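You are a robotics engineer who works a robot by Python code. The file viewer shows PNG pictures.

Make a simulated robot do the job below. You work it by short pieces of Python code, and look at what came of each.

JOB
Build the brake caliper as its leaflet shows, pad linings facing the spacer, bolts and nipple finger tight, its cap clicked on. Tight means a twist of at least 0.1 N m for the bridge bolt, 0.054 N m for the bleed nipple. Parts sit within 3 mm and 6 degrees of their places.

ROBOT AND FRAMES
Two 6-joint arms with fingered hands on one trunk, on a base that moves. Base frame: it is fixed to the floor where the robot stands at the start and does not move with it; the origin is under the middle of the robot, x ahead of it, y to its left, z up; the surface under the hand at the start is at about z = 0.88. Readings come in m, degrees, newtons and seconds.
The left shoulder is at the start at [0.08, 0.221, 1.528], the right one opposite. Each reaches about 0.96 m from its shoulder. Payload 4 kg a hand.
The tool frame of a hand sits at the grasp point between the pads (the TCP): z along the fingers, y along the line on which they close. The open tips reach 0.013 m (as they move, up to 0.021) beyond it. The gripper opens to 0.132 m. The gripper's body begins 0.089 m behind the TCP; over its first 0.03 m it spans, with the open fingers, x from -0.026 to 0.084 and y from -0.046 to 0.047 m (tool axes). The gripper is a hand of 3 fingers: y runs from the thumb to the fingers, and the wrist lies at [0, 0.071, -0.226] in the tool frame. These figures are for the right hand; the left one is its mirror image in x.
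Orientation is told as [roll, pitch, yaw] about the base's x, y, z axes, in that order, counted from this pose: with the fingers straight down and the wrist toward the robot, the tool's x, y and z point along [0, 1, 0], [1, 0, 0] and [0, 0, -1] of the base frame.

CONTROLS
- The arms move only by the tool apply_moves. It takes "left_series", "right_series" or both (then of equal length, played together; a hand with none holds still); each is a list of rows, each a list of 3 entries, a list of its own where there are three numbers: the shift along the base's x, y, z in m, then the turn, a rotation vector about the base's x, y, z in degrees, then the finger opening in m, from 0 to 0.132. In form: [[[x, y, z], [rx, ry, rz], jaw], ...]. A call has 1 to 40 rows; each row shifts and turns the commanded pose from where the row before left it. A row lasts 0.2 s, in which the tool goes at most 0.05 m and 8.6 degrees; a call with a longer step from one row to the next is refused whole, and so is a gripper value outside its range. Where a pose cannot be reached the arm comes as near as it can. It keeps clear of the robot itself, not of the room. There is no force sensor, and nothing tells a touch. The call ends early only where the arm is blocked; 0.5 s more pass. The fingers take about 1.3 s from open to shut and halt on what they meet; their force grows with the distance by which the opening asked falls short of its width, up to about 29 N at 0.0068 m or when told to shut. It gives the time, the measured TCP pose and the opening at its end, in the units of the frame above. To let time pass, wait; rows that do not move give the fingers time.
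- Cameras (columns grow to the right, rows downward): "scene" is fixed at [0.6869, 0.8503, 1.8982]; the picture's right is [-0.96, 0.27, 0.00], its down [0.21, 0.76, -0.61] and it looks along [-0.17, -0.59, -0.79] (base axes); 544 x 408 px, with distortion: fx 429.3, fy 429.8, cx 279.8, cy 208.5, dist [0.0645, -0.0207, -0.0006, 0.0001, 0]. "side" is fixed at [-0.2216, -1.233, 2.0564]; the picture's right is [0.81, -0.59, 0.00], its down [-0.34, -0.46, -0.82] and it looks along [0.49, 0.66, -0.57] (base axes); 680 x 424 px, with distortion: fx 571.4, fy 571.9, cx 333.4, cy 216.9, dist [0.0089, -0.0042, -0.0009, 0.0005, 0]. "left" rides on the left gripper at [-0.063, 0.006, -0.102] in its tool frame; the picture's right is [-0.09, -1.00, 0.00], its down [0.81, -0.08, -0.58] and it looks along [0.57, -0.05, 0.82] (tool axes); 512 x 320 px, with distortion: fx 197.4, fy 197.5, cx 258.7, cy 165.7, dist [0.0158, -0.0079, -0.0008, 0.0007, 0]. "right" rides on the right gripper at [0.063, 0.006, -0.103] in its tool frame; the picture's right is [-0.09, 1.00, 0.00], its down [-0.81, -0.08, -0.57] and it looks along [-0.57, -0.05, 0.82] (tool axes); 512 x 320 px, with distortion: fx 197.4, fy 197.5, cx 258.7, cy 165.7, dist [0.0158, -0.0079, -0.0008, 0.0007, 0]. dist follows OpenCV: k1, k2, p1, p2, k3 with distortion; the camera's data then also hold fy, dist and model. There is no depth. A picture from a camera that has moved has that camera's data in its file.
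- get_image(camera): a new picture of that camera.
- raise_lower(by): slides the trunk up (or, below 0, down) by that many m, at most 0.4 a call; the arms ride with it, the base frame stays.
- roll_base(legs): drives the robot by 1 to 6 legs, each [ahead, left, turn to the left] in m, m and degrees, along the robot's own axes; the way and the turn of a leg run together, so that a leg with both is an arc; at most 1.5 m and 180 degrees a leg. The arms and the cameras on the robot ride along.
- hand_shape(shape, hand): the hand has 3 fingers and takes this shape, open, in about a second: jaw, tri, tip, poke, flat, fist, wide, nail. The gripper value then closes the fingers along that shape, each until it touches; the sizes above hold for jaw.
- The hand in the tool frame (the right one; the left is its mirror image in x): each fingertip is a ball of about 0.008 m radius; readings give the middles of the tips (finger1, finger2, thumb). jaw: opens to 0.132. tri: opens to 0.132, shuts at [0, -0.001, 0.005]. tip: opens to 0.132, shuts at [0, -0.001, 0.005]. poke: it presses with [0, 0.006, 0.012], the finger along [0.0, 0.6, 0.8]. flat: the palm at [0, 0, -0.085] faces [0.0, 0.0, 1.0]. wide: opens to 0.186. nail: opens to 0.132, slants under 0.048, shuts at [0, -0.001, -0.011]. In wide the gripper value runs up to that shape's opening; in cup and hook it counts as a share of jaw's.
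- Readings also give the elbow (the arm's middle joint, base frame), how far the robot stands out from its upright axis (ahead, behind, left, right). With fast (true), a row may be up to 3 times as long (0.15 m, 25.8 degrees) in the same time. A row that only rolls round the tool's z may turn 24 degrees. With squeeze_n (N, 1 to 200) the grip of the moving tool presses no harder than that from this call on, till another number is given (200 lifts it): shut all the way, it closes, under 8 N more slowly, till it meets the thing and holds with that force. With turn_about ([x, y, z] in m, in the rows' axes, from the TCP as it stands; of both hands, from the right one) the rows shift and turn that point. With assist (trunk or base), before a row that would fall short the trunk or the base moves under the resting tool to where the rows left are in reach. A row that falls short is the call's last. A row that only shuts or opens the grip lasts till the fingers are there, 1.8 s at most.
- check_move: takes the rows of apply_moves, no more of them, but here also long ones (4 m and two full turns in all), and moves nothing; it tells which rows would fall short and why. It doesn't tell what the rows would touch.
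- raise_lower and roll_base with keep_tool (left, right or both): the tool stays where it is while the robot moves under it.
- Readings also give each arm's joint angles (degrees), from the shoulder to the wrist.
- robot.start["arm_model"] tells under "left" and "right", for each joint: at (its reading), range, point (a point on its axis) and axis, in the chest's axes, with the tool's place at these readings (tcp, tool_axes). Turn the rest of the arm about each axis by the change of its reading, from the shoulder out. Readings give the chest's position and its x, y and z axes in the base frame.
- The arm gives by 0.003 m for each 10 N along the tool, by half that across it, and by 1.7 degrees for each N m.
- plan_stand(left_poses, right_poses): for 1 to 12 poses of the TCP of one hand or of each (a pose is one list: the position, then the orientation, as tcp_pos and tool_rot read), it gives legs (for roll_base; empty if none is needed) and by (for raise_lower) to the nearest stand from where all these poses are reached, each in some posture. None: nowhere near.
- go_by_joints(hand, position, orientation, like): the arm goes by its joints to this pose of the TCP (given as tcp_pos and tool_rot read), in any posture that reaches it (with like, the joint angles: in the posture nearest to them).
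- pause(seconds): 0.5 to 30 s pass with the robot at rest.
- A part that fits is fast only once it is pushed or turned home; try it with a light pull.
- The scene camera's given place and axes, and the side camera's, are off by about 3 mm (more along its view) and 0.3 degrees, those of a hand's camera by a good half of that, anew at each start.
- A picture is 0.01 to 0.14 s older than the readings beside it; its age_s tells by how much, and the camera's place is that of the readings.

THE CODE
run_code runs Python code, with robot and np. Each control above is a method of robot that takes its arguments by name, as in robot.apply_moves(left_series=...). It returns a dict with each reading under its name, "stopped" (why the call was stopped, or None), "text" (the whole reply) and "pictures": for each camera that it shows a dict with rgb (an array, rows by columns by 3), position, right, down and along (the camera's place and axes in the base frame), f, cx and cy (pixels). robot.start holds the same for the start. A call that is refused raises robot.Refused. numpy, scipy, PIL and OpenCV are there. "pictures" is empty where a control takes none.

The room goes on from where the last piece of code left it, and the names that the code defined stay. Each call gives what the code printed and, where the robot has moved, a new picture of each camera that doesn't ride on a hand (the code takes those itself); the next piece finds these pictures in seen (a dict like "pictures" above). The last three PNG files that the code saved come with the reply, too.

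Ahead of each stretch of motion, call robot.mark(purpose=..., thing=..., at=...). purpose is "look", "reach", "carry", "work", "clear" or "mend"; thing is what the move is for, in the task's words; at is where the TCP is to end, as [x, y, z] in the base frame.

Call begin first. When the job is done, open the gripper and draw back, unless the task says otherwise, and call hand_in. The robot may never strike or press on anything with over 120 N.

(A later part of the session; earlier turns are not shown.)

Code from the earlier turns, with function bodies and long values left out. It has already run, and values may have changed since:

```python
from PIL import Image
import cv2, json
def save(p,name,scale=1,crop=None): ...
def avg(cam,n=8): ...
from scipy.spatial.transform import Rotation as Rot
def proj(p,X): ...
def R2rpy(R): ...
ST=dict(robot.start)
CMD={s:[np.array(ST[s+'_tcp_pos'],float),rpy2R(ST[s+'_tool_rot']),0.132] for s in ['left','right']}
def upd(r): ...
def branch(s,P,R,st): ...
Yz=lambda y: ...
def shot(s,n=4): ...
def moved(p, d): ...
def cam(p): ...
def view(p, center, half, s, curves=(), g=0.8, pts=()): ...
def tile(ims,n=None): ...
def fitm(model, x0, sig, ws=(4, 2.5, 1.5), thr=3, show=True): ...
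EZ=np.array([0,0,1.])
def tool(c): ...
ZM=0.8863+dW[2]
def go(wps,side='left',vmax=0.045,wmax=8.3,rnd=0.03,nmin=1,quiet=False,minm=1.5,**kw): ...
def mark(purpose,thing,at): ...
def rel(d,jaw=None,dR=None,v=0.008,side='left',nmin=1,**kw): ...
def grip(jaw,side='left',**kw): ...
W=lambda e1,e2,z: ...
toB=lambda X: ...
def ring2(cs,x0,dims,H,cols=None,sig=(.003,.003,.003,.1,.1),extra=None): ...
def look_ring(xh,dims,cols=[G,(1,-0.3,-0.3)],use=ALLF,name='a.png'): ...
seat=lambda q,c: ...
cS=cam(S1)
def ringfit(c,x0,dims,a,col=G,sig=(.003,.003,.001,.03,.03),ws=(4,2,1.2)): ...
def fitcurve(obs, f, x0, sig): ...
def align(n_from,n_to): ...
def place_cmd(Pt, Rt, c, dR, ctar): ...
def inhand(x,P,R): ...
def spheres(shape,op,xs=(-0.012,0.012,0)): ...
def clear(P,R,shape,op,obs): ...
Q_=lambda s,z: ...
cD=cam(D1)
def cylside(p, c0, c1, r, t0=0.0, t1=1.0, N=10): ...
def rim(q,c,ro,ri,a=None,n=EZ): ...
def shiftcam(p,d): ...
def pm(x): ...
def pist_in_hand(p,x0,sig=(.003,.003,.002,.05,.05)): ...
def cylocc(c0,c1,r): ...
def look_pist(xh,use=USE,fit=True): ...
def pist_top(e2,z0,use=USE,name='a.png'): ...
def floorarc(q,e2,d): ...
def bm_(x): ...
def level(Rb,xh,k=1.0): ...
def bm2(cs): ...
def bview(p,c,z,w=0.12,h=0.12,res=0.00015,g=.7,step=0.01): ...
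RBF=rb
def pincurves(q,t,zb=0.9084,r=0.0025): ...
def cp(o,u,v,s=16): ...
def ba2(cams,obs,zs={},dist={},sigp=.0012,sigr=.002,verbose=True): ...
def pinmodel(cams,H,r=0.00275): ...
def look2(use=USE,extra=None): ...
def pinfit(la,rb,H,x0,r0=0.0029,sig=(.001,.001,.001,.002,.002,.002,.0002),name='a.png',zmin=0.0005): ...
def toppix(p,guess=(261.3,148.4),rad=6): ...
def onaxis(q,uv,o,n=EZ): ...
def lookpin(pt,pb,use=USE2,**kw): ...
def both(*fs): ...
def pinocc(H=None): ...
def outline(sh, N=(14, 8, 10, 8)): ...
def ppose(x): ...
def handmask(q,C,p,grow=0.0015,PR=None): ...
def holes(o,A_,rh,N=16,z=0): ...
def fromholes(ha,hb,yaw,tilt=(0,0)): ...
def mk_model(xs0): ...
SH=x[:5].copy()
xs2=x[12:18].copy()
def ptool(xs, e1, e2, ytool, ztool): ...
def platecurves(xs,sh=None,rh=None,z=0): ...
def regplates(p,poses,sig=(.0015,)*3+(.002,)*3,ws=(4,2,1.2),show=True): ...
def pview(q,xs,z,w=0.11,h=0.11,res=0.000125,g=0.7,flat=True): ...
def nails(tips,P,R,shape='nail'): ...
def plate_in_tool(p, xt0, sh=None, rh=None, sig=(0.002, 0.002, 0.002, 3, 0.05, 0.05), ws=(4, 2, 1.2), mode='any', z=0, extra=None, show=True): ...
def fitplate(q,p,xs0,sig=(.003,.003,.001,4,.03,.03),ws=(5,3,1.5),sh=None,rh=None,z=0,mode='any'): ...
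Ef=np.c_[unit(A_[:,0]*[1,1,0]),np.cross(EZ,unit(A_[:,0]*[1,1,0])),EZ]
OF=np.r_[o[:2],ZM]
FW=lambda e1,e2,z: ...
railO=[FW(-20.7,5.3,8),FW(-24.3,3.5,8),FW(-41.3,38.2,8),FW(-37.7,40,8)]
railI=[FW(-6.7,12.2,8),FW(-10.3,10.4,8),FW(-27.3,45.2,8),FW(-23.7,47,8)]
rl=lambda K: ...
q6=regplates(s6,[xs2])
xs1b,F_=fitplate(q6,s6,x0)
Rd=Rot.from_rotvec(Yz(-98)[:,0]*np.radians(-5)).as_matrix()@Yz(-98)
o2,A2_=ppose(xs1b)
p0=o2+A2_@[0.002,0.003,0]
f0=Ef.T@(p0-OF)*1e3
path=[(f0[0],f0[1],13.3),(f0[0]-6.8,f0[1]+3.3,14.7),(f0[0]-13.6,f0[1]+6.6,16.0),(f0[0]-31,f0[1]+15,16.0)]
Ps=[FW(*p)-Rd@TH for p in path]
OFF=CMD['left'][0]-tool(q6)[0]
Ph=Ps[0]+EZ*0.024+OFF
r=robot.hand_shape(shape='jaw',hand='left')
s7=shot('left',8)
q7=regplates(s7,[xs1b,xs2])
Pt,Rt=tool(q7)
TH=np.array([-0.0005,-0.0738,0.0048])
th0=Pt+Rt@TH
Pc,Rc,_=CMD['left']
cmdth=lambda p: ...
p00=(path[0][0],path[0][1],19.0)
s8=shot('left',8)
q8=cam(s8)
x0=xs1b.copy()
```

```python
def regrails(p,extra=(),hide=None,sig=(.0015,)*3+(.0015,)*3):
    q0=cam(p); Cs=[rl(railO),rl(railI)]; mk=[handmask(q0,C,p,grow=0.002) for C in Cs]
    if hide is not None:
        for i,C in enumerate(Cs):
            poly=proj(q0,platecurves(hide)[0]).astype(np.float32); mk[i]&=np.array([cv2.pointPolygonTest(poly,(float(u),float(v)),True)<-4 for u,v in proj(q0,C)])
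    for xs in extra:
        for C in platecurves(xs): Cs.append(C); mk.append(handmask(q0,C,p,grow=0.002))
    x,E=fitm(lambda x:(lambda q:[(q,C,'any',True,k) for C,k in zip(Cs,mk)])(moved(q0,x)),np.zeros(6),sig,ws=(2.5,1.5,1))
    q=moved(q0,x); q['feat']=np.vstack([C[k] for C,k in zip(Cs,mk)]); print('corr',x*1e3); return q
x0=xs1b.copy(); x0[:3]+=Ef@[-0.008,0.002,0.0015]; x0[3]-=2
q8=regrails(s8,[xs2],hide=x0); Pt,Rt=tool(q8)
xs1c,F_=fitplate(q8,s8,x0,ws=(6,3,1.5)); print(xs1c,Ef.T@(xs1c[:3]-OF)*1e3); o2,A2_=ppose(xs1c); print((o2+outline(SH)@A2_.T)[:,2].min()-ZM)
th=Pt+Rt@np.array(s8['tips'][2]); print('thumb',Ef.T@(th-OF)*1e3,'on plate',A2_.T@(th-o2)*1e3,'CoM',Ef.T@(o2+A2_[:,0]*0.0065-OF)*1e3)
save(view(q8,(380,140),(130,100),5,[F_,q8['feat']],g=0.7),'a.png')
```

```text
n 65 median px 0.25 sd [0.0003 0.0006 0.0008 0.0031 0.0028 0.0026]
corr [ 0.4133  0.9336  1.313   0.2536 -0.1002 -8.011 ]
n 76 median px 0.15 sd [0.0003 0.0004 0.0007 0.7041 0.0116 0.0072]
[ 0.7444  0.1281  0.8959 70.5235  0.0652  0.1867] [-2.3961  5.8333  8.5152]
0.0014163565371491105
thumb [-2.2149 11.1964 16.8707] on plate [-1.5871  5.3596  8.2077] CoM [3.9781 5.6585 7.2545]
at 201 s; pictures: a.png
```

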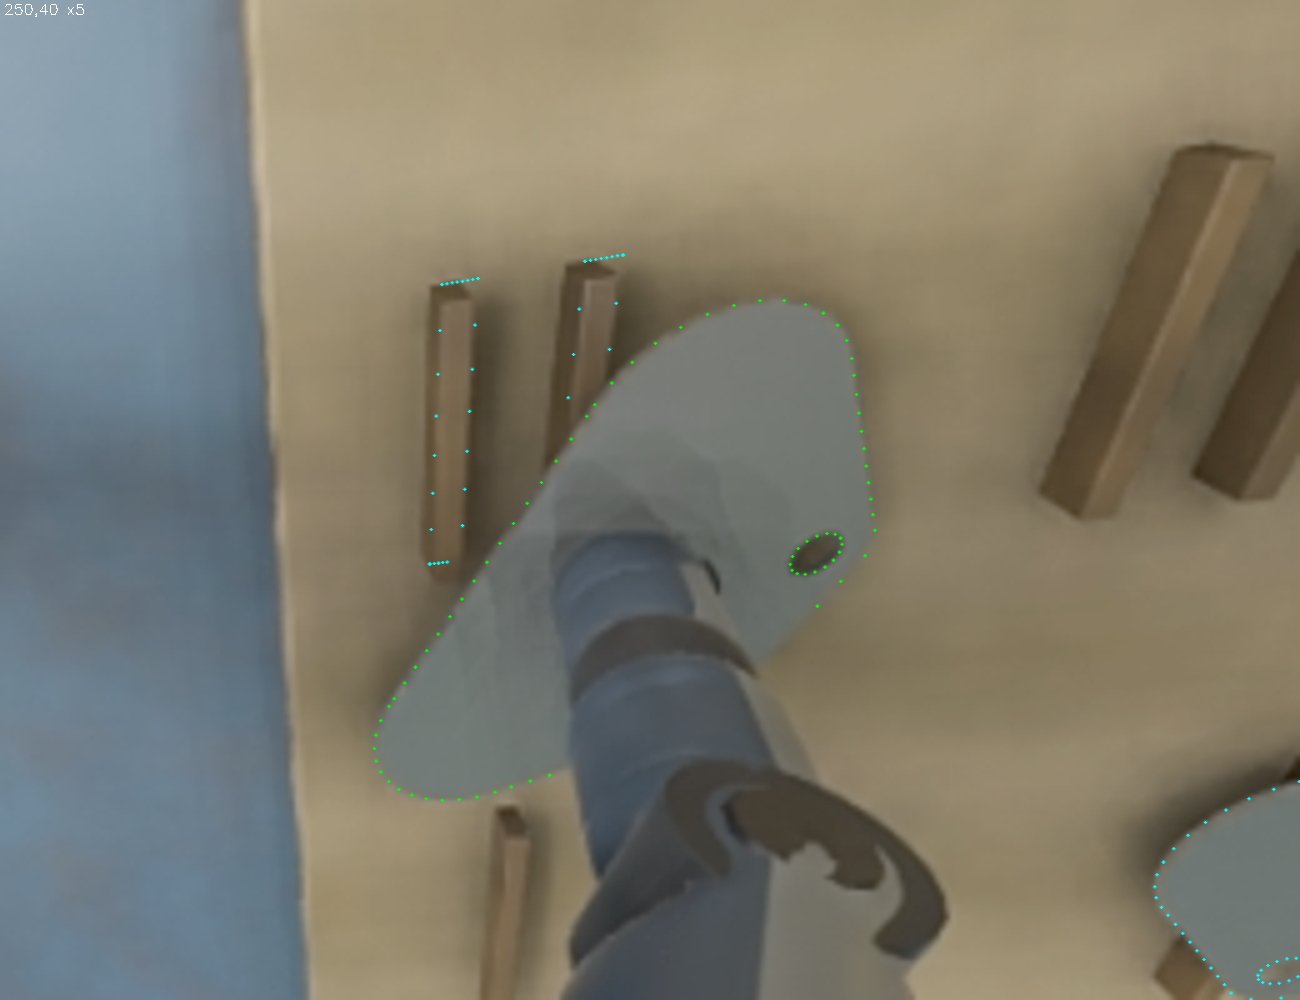

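```python
rel(Ef@np.array([-0.024,0.014,-0.0003]),v=0.004)
s9=shot('left',8); q9=cam(s9); Pt,Rt=tool(q9)
x0=xs1c.copy(); x0[:3]+=Ef@[-0.022,0.013,0]; x0[2]=ZM+0.0089; x0[4:]=0
xs1d,F_=fitplate(q9,s9,x0,ws=(8,4,1.5)); print(xs1d,Ef.T@(xs1d[:3]-OF)*1e3); o2,A2_=ppose(xs1d)
th=Pt+Rt@np.array(s9['tips'][2]); print('thumb',Ef.T@(th-OF)*1e3,'on plate',A2_.T@(th-o2)*1e3,'CoM',Ef.T@(o2+A2_[:,0]*0.0065-OF)*1e3)
save(view(q9,(380,140),(130,100),5,[F_,np.vstack([rl(railO),rl(railI)]),(o2+A2_[:,0]*0.0065)[None]],g=0.7),'a.png')
```

```text
left pos [0.7071 0.0335 0.9148] rot [-0.1, -4.8, -97.8] err mm [-2.  -0.6  1.8] deg [0.2 0.1 0.2] open 0.1309 q [-23.0, 38.4, 0.0, 59.0, -35.1, -104.7, -81.7] t 203.3
n 74 median px 0.14 sd [0.0003 0.0005 0.0007 0.6185 0.0134 0.0087]
[ 0.7259  0.1131  0.8975 75.1845  0.0181 -0.0003] [-22.3106  18.7969  10.1445]
thumb [-29.5808  26.4623  19.2506] on plate [-6.8855  8.2044  8.9338] CoM [-15.8201  19.1474  10.1165]
at 203 s; pictures: scene, side, a.png
```

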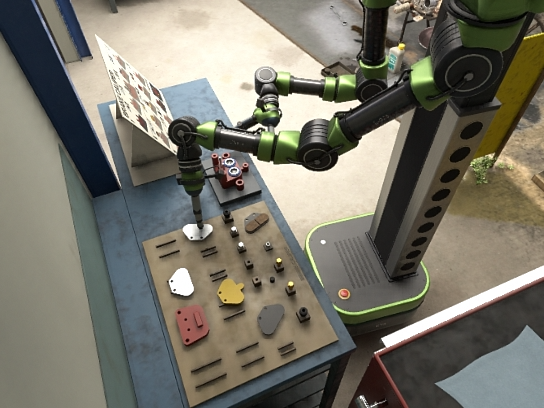

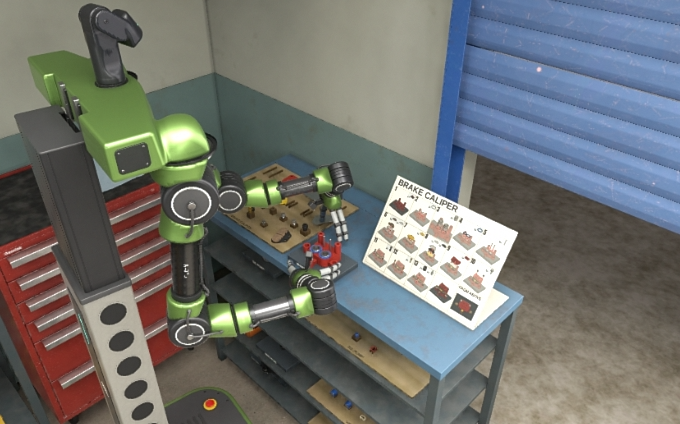

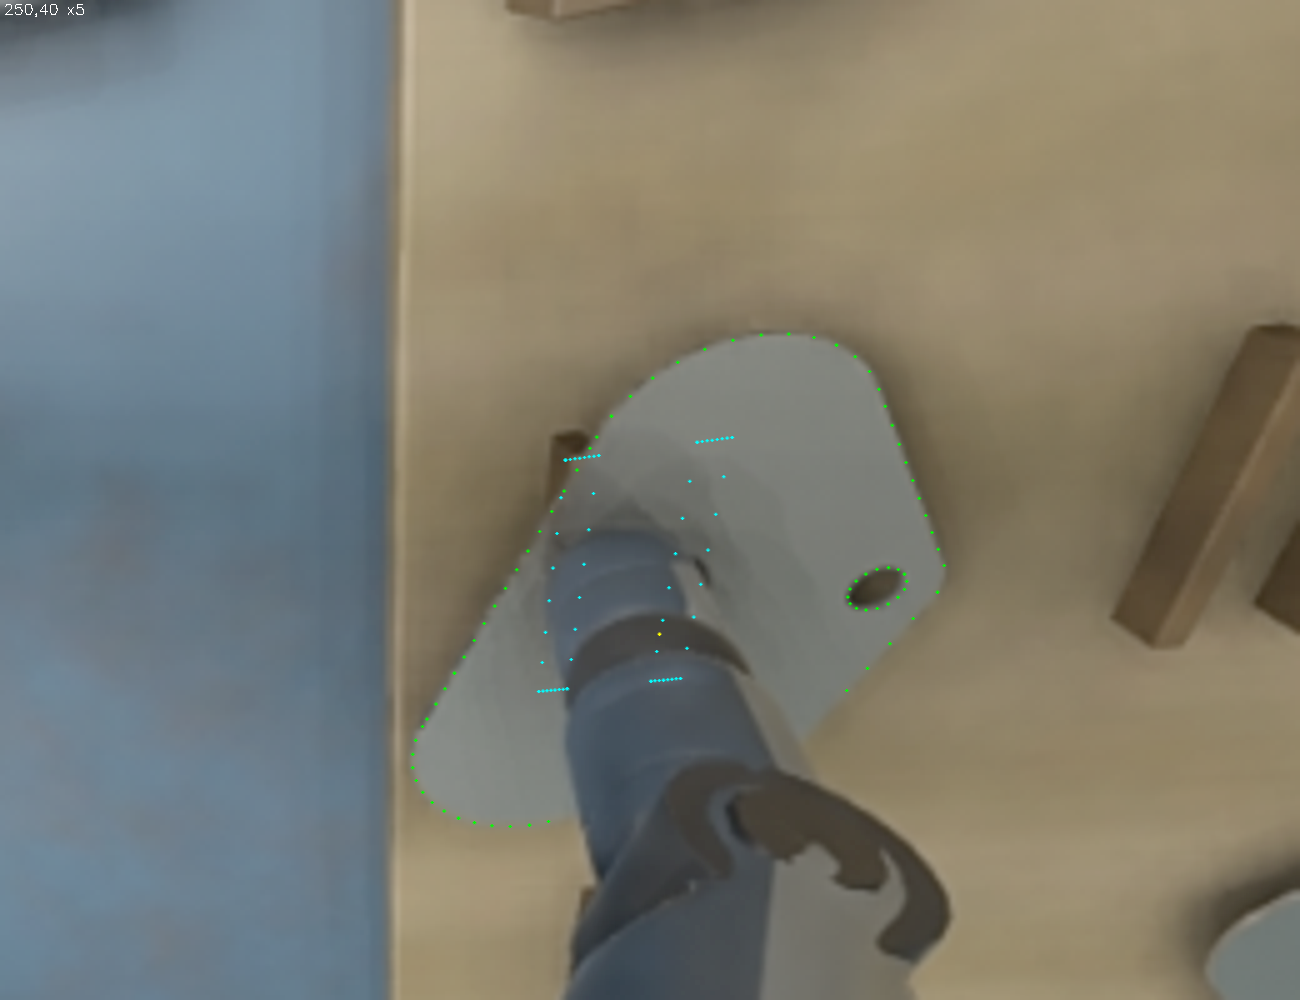

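```python
OFF=CMD['left'][0]-Pt; OFF[2]=-0.001
xs1=xs1d.copy(); xs1[2]=ZM+0.0089; xs1[4:]=0
xs1[:2]=(q9['position']+(xs1d[:3]-q9['position'])*1.0)[:2]
Pg,Rg=ptool(xs1,0.0097,-0.002,0.0,0.0065); Pc,Rc,_=CMD['left']
mark('reach','shim',Pg)
go([(Pc+EZ*0.012,Rc,0.132,0.005),(Pg+OFF+EZ*0.022,Rg,0.066,0.02),(Pg+OFF+EZ*0.004,Rg,0.066,0.006)],rnd=0.006)
s10=shot('left',8); xt,t=plate_in_tool(s10,np.array([-0.0097,0.002,-0.0105,0,0,0])); print(xt,s10['tips'],s10['open'])
save(view(t,(258,150),(110,80),6,[t['feat']],g=0.6),'a.png')
```

```text
left pos [0.7325 0.1232 0.9073] rot [-0.1, 0.1, -104.6] err mm [-0.7  1.9  1.5] deg [0.1 0.1 0.2] open 0.0657 q [-16.2, 36.1, 0.0, 60.7, -40.4, -96.2, -93.1] t 206.3
n 104 median px 0.09 sd [0.0001 0.0001 0.0004 0.232  0.0138 0.0097]
[-0.011   0.0023 -0.011  -0.6752  0.0082 -0.0028] [[-0.0114, 0.0408, 0.0053], [0.0115, 0.0411, 0.0056], [0.0001, -0.0421, 0.0042]] 0.0657
at 206 s; pictures: scene, side, a.png
```

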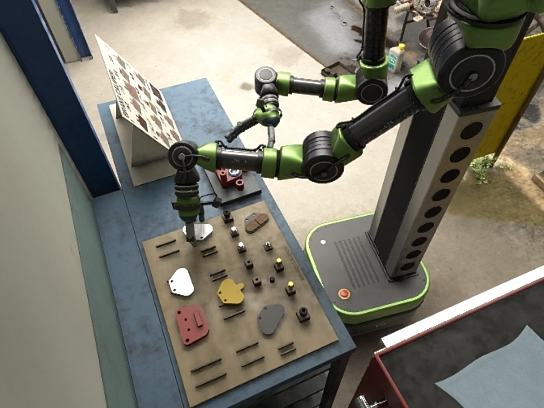

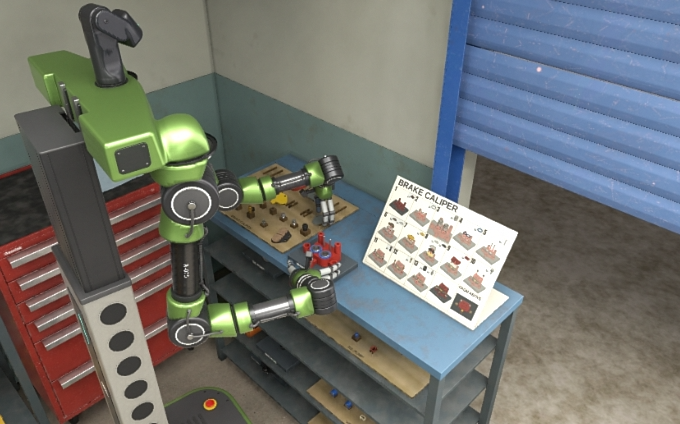

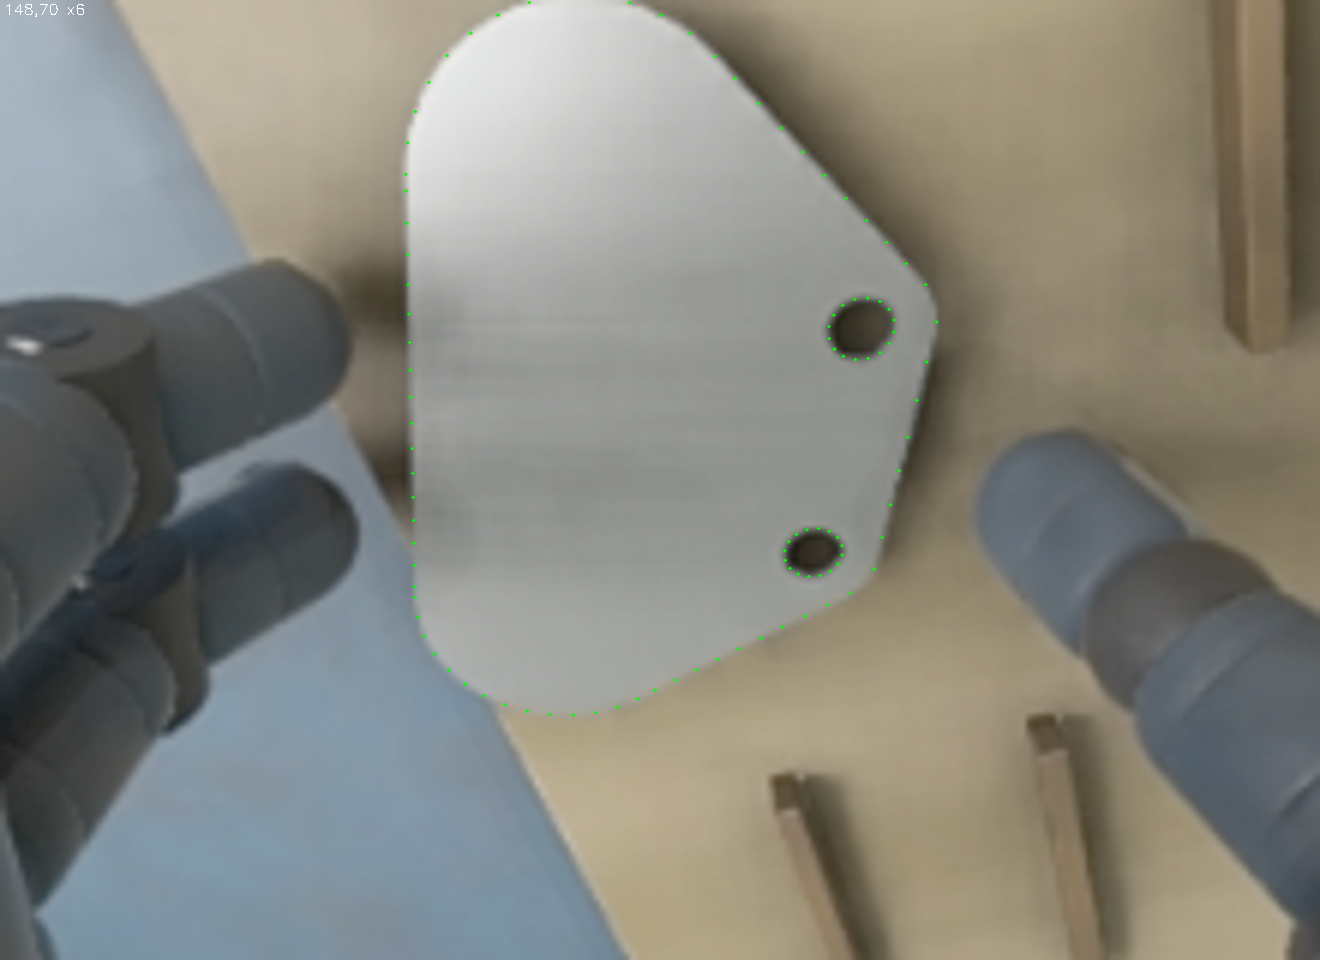

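```python
Rc=CMD['left'][1]; rel(Rc@np.array([0,0.0012,0.0068]),v=0.003)
s11=shot('left',6); xt,t=plate_in_tool(s11,xt+[0.0012,0,0.006,0,0,0]); print(xt,s11['tips'])
grip(0,squeeze_n=4)
s12=shot('left',8); xt,t=plate_in_tool(s12,xt); print(xt,s12['tips'],s12['open'])
save(view(t,(258,150),(110,80),6,[t['feat']],g=0.6),'a.png')
```

```text
left pos [0.7303 0.1205 0.9011] rot [-0.1, 0.1, -104.6] err mm [-2.6  0.3  2.1] deg [0.1 0.1 0.2] open 0.0653 q [-16.5, 36.1, 0.0, 59.9, -40.3, -95.7, -92.4] t 207.3
n 104 median px 0.12 sd [0.0001 0.0001 0.0004 0.2397 0.0142 0.0099]
[-0.0081  0.0019 -0.006  -0.6648  0.0096 -0.0032] [[-0.0114, 0.0408, 0.0053], [0.0115, 0.0411, 0.0056], [0.0001, -0.0421, 0.0042]]
opening 0.0518 [[-0.012, 0.0334, 0.0052], [0.0119, 0.0349, 0.0056], [-0.0001, -0.0345, 0.0038]] [0.73, 0.1207, 0.9011] t 208.2
n 93 median px 0.12 sd [0.0001 0.0002 0.0005 0.2456 0.0138 0.0103]
[-0.0101  0.0017 -0.006  -0.9471  0.0149 -0.004 ] [[-0.012, 0.0334, 0.0052], [0.0119, 0.0349, 0.0056], [-0.0001, -0.0345, 0.0038]] 0.0518
at 208 s; pictures: scene, side, a.png
```

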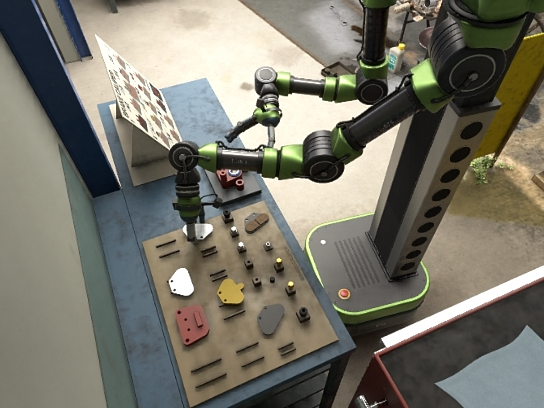

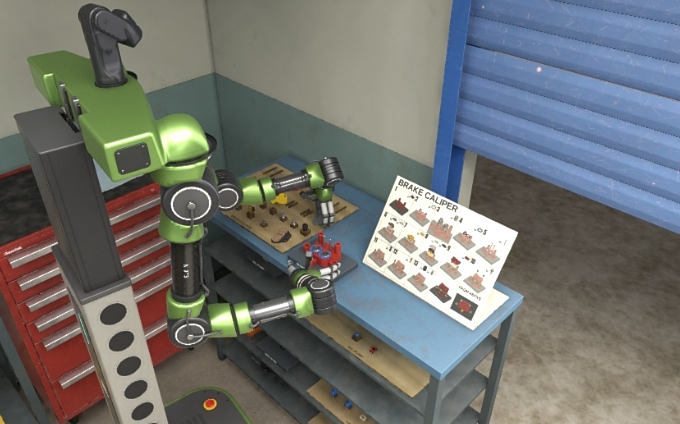

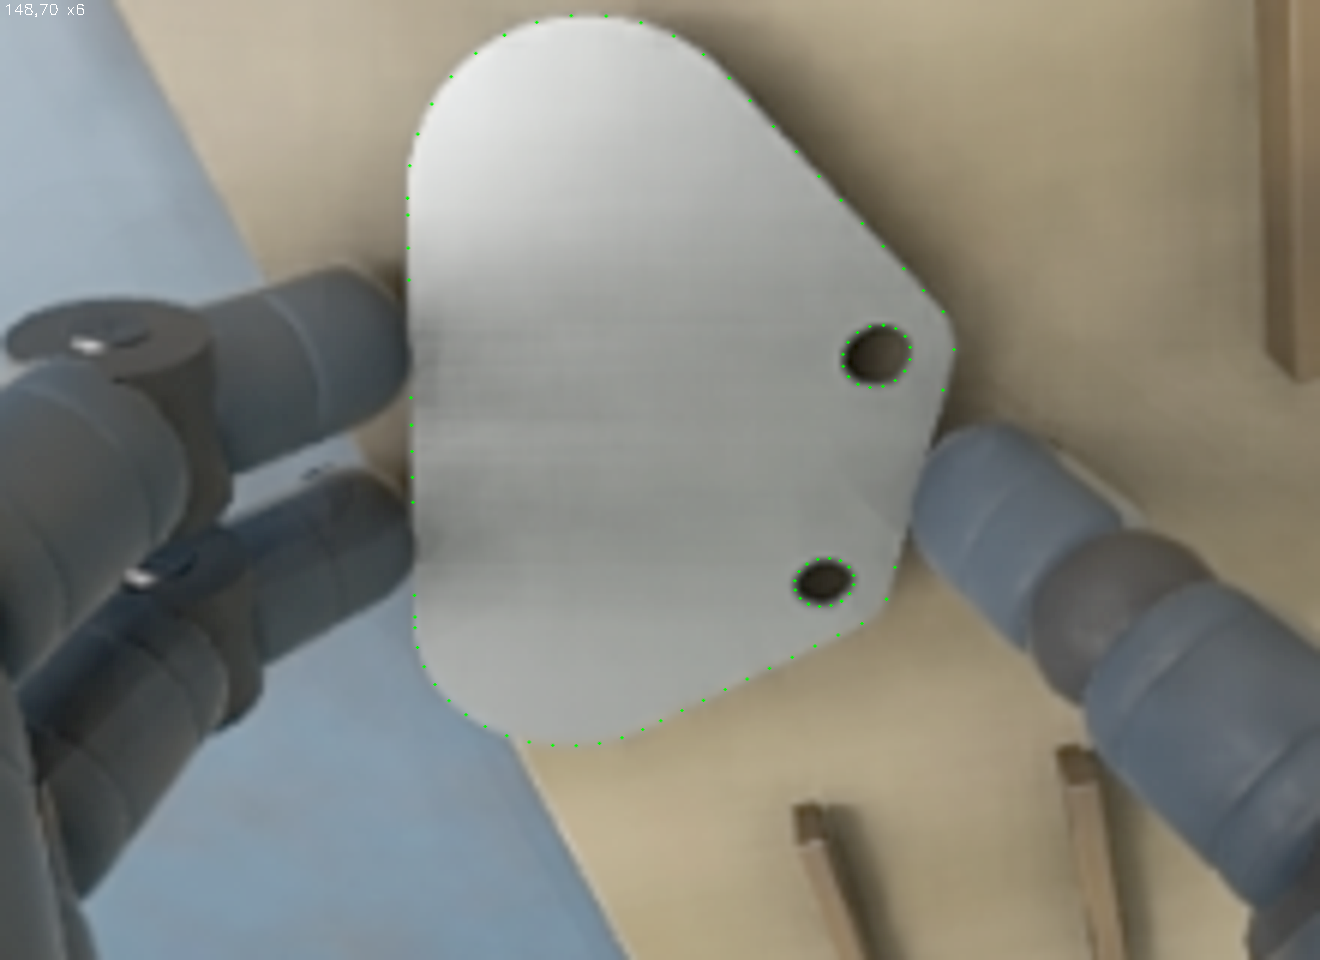

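```python
mark('carry','shim',W(0.01,0,0.055))
rel([0,0,0.006],v=0.002)
s13=shot('left',8); xt1,t=plate_in_tool(s13,xt); print(xt1,s13['tips'],s13['open'],ST['time'])
def hz(xt): o,A_=ppose(xt); return [round((o+A_@[a_,b_,0])[2]*1e3,2) for a_,b_ in((0.0365,0),(-0.017,0.012),(-0.017,-0.012))]
print(hz(xt),hz(xt1))
save(view(t,(258,150),(110,80),6,[t['feat']],g=0.6),'a.png')
```

```text
left pos [0.7305 0.1201 0.9067] rot [-0.1, 0.1, -104.6] err mm [-2.4 -0.1  1.7] deg [0.1 0.1 0.2] open 0.0409 q [-16.4, 35.9, 0.0, 60.9, -40.4, -96.3, -93.0] t 209.6
n 26 median px 0.28 sd [0.0003 0.0006 0.0015 0.952  0.0528 0.0253]
[-0.0091  0.0005 -0.0083 -3.1082  0.0334  0.0542] [[-0.0114, 0.0282, 0.0047], [0.0115, 0.0289, 0.0053], [0.0002, -0.0288, 0.0034]] 0.0409 209.6
[np.float64(-6.5), np.float64(-5.65), np.float64(-5.74)] [np.float64(-9.44), np.float64(-8.49), np.float64(-7.15)]
at 210 s; pictures: scene, side, a.png
```

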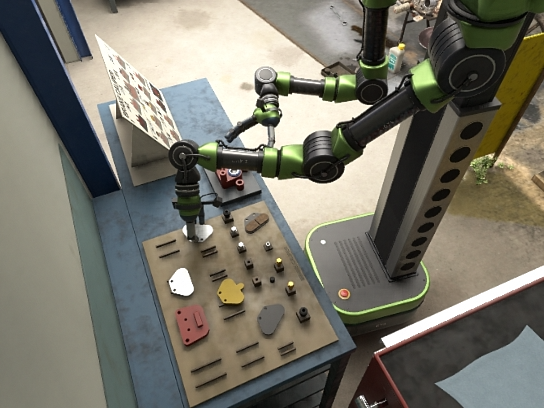

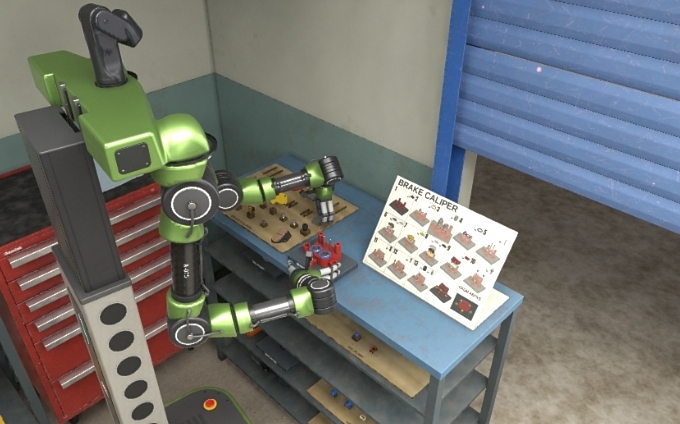

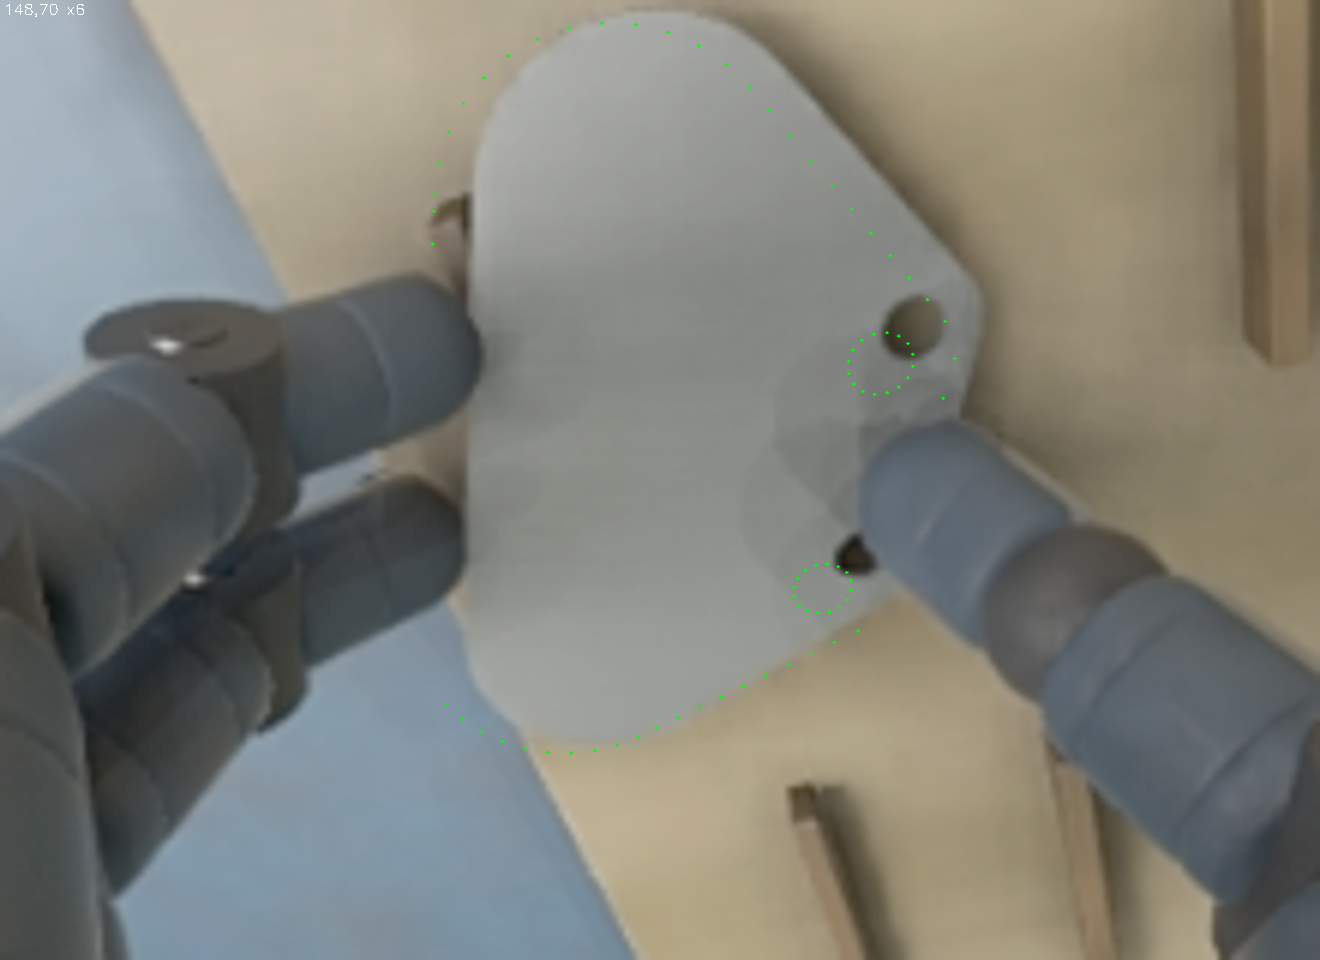

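```python
s14=shot('left',8); print(ST['time'],s14['tips'])
xt1,t=plate_in_tool(s14,np.array([-0.004,0.002,-0.009,-2,0.12,0]),ws=(6,3,1.5),sig=(.003,.003,.003,3,.08,.05)); print(xt1,hz(xt1))
q=cam(s14); Pt,Rt=tool(q); T_=np.array([[0,-1,0],[-1,0,0],[0,0,-1.]])
def toworld(xt,P,R):
    o,A_=ppose(xt); o=P+R@T_@o; A_=R@T_@A_; return np.r_[o,np.degrees(np.arctan2(A_[1,0],A_[0,0])),A_[0,2]/A_[2,2],A_[1,2]/A_[2,2]]
xw=toworld(xt1,Pt,Rt); o2,A2_=ppose(xw); print(xw,'edge heights',(o2+outline(SH)@A2_.T)[:,2].min()-ZM,[round(((o2-K)@A2_[:,2])*1e3-0.8,1) for K in railI+railO],[np.round(A2_.T@(K-o2)*1e3)[:2] for K in railI+railO])
D_=avg('side',8); Sc=avg('scene',8); qD=dict(cD,rgb=D_['rgb']); qS=dict(cS,rgb=Sc['rgb'])
save(view(t,(258,150),(110,80),6,[t['feat']],g=0.6),'a.png')
save(tile([view(qS,o2,(30,24),14,g=0.8),view(qD,o2,(30,24),14,g=0.8),view(dict(RBF,rgb=shot('right',8)['rgb']),o2,(30,24),14,g=0.8)],2),'b.png')
```

```text
209.6 [[-0.0114, 0.0282, 0.0047], [0.0115, 0.0289, 0.0053], [0.0002, -0.0288, 0.0034]]
n 80 median px 0.13 sd [0.0001 0.0002 0.0007 0.3601 0.0189 0.0157]
[-0.0045  0.0018 -0.0087 -1.038   0.169   0.052 ] [np.float64(-14.76), np.float64(-6.54), np.float64(-5.25)]
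[ 0.7274  0.1172  0.8994 74.3256 -0.0075  0.174 ] edge heights 0.00529819791995334 [np.float64(1.8), np.float64(2.5), np.float64(3.1), np.float64(2.5), np.float64(4.5), np.float64(5.2), np.float64(5.8), np.float64(5.1)] [array([12., -7.]), array([ 8., -8.]), array([-8., 27.]), array([-4., 29.]), array([ -3., -13.]), array([ -6., -15.]), array([-22.,  21.]), array([-18.,  22.])]
at 210 s; pictures: a.png, b.png
```

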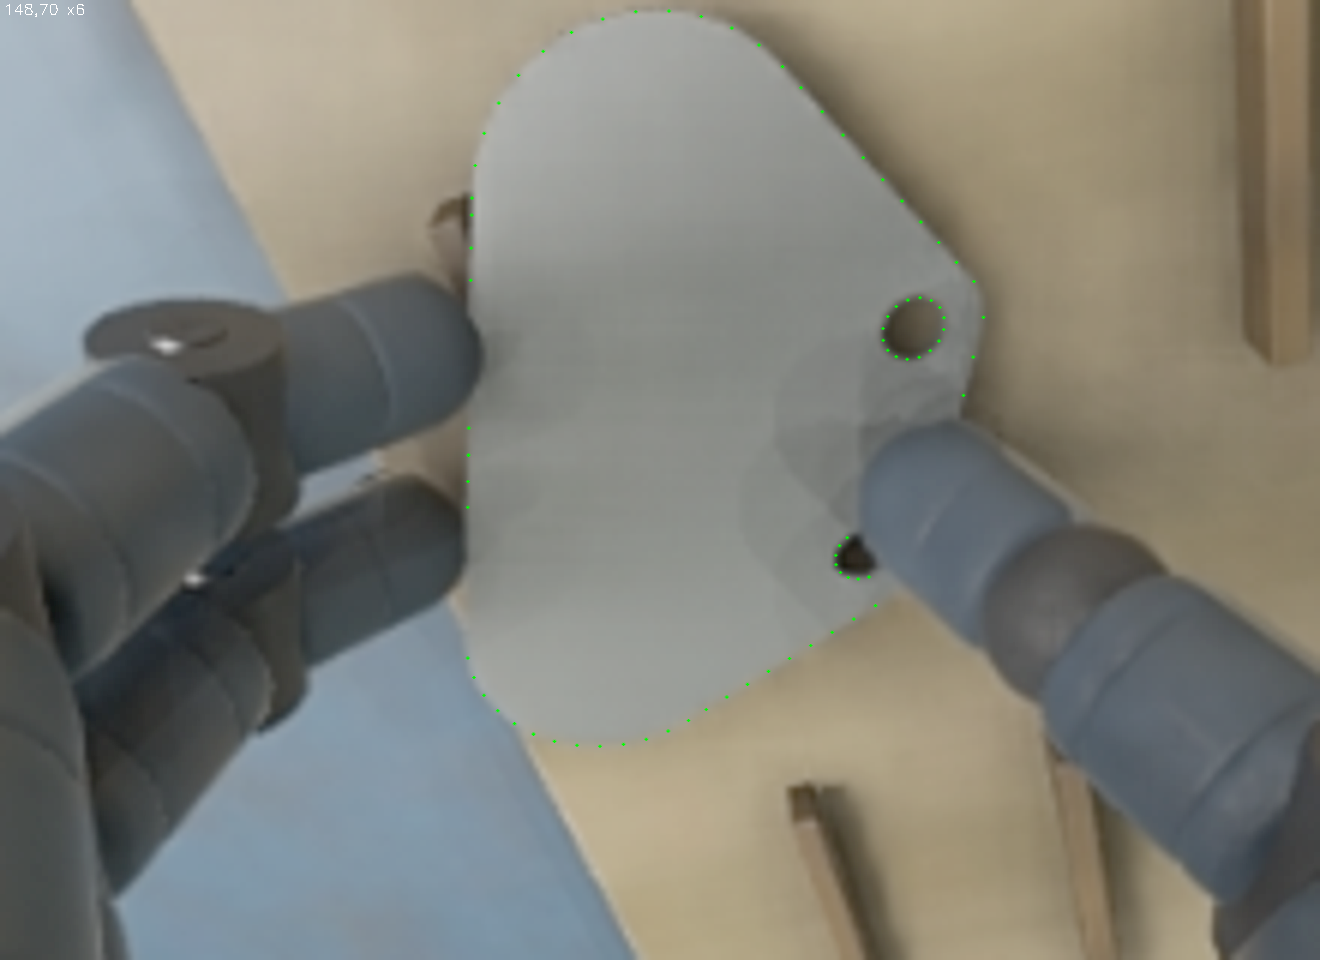

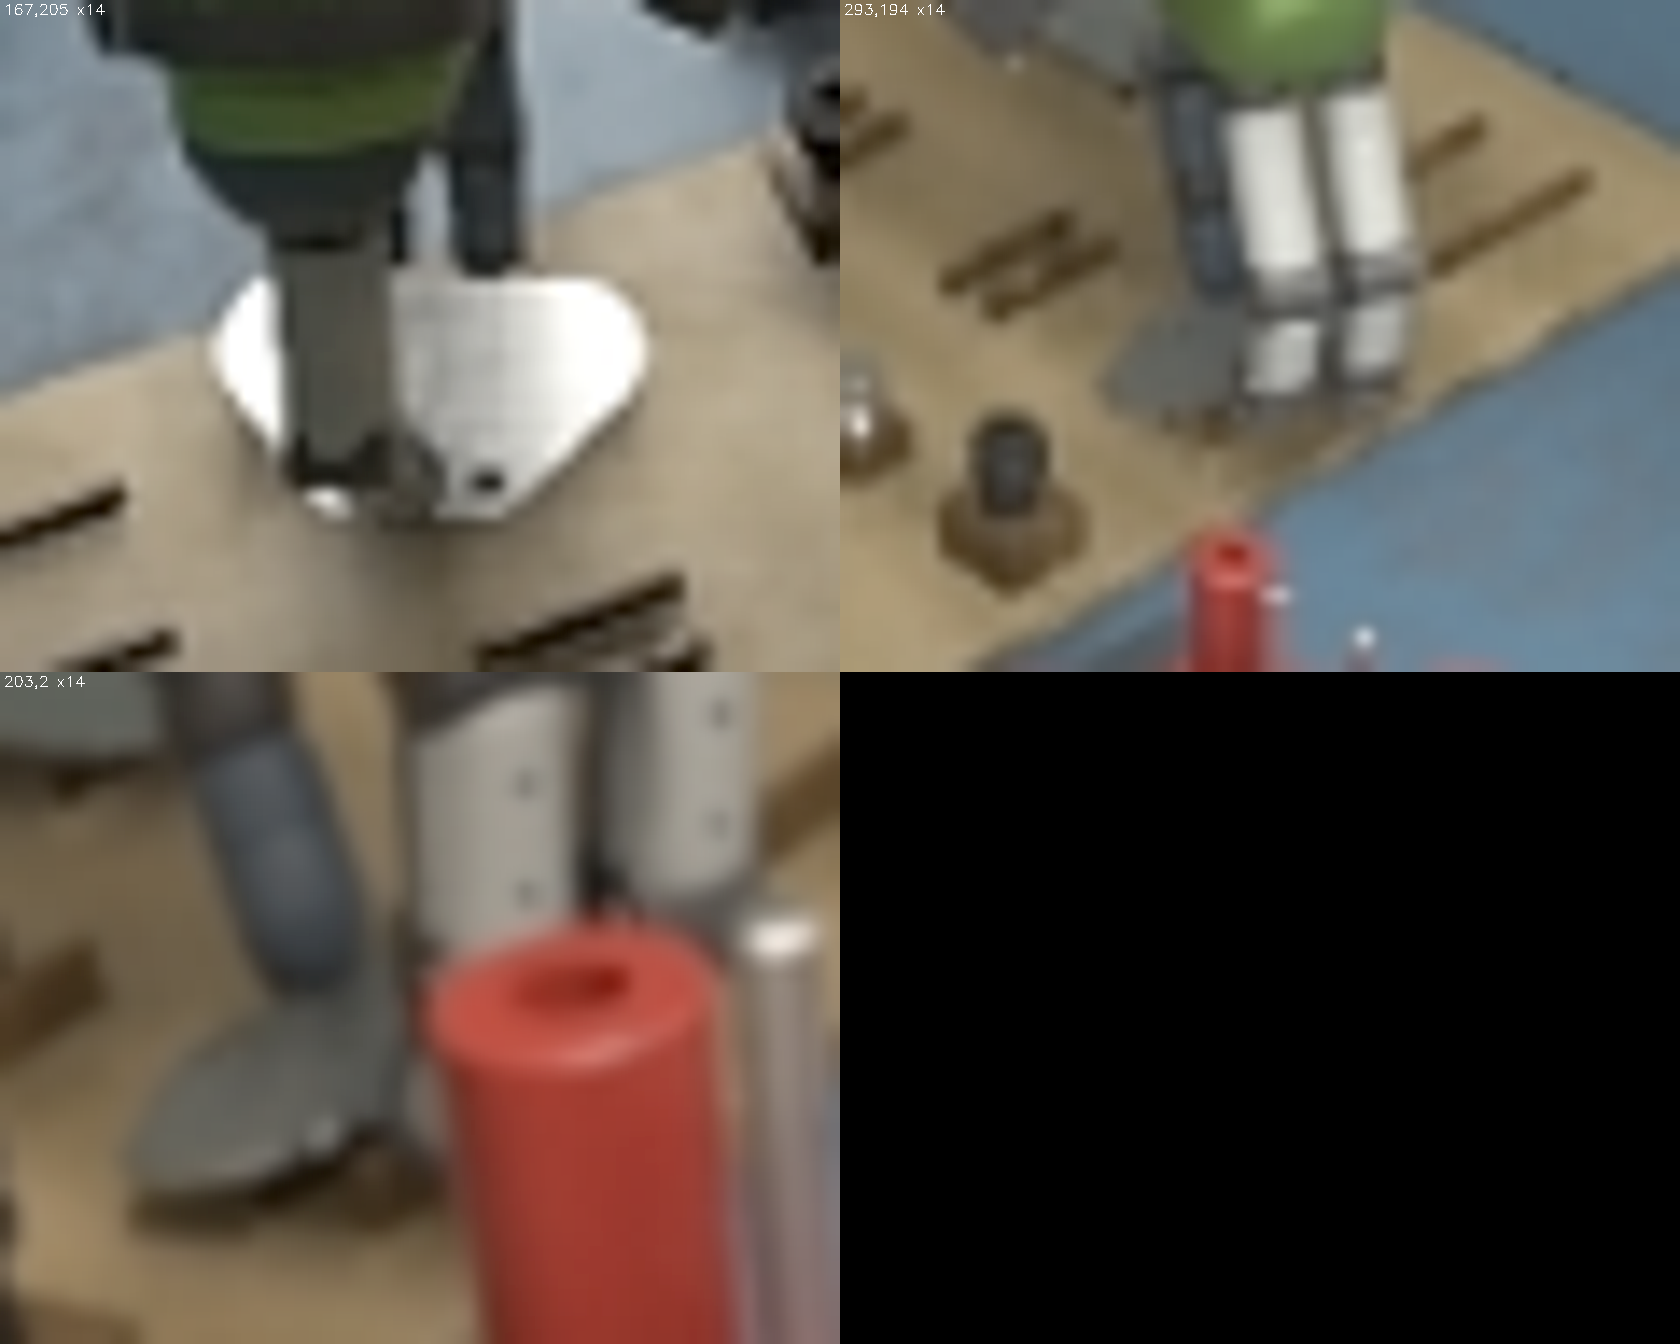

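```python
Rc=CMD['left'][1]; rel(Rc@np.array([0,0.005,-0.005]),v=0.002)
s15=shot('left',8); xt2,t=plate_in_tool(s15,xt1); print(xt2,hz(xt2),s15['tips'],s15['open'],ST['time'])
save(view(t,(258,150),(110,80),6,[t['feat']],g=0.6),'a.png')
```

```text
left pos [0.7299 0.116  0.9108] rot [-0.1, 0.1, -104.6] err mm [-1.7  0.7  0.8] deg [0.1 0.1 0.2] open 0.0405 q [-16.9, 36.1, 0.0, 61.5, -40.4, -97.2, -93.1] t 211.0
n 76 median px 0.11 sd [0.0002 0.0002 0.0007 0.3446 0.0215 0.0159]
[-0.0055  0.0015 -0.0086 -0.3889  0.1794  0.0667] [np.float64(-15.03), np.float64(-6.39), np.float64(-4.81)] [[-0.0121, 0.0294, 0.0057], [0.0115, 0.0289, 0.0053], [-0.0003, -0.0281, 0.0036]] 0.0405 211.0
at 211 s; pictures: scene, side, a.png
```

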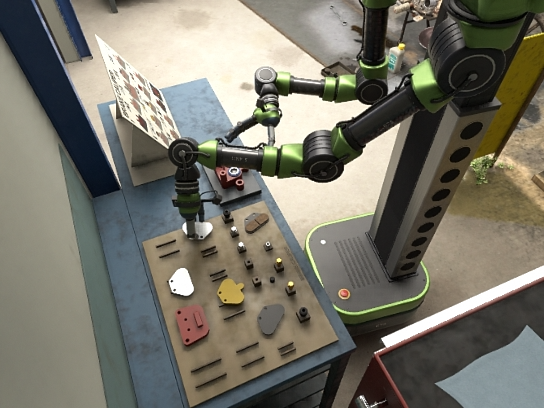

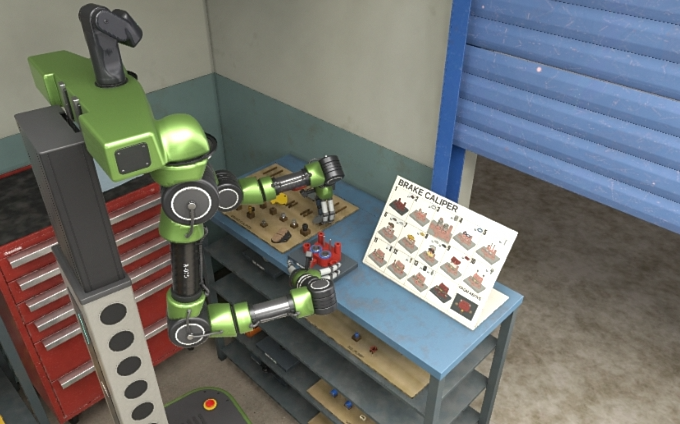

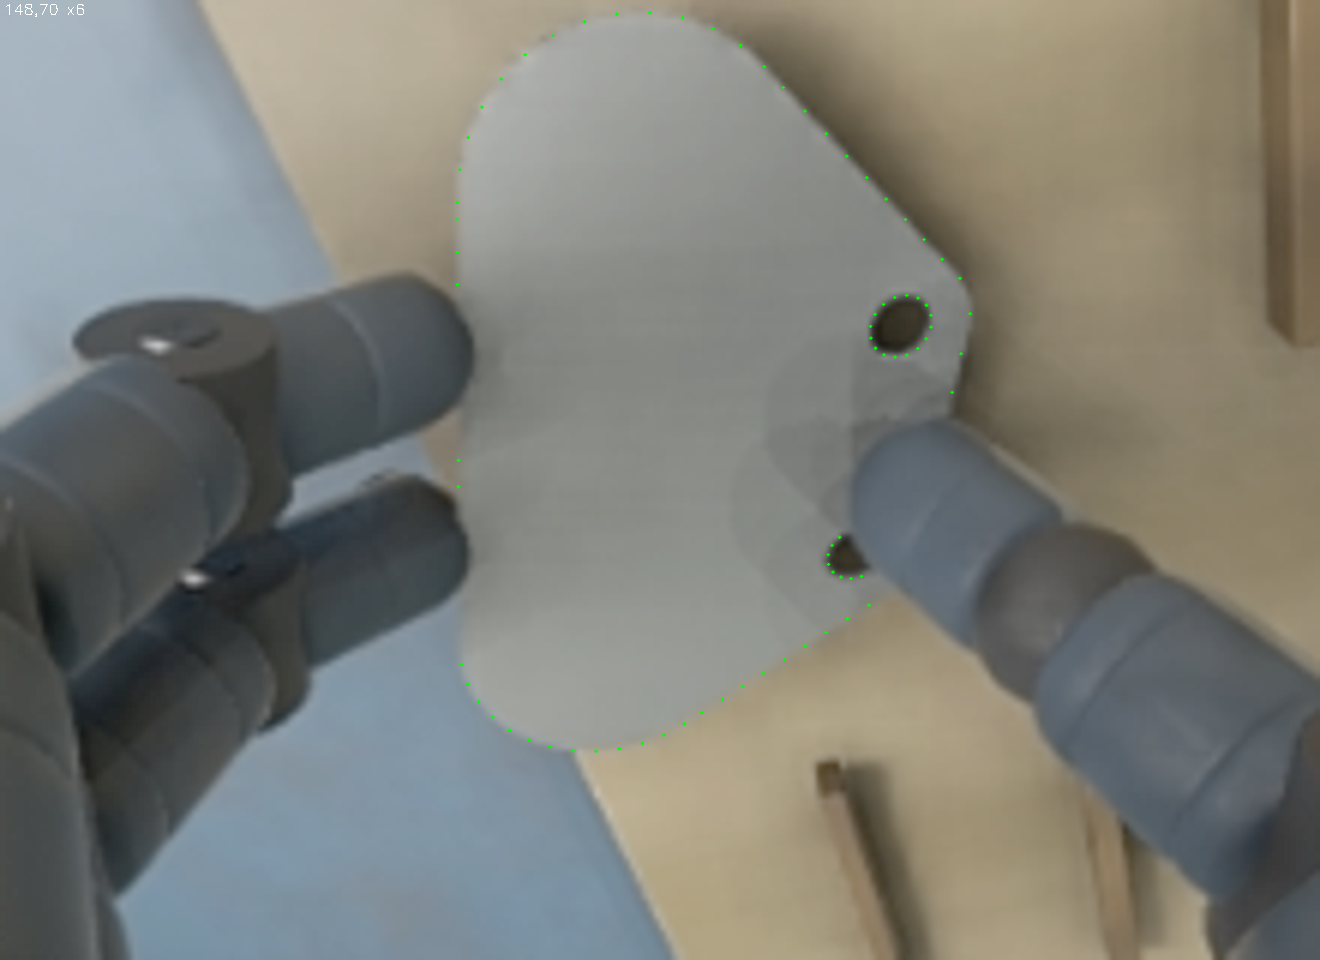

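```python
r=robot.pause(seconds=3); upd(r)
s16=shot('left',8); xt3,t=plate_in_tool(s16,xt2); print(xt3,hz(xt3),s16['tips'],s16['open'],ST['time'])
save(tile([view(t,(258,150),(110,80),4,[t['feat']],g=0.6),np.array(Image.fromarray(np.clip(128+4*(s16['f32']-s15['f32']*s16['f32'].mean()/s15['f32'].mean()),0,255).astype(np.uint8)[70:230,148:368]).resize((880,640)))]),'a.png')
```

```text
n 76 median px 0.13 sd [0.0002 0.0002 0.0007 0.3581 0.0222 0.0168]
[-0.0055  0.0015 -0.0086 -0.4188  0.1797  0.0681] [np.float64(-15.05), np.float64(-6.42), np.float64(-4.81)] [[-0.0121, 0.0294, 0.0057], [0.0115, 0.0289, 0.0053], [-0.0003, -0.0281, 0.0036]] 0.0405 214.0
at 214 s; pictures: scene, side, a.png
```

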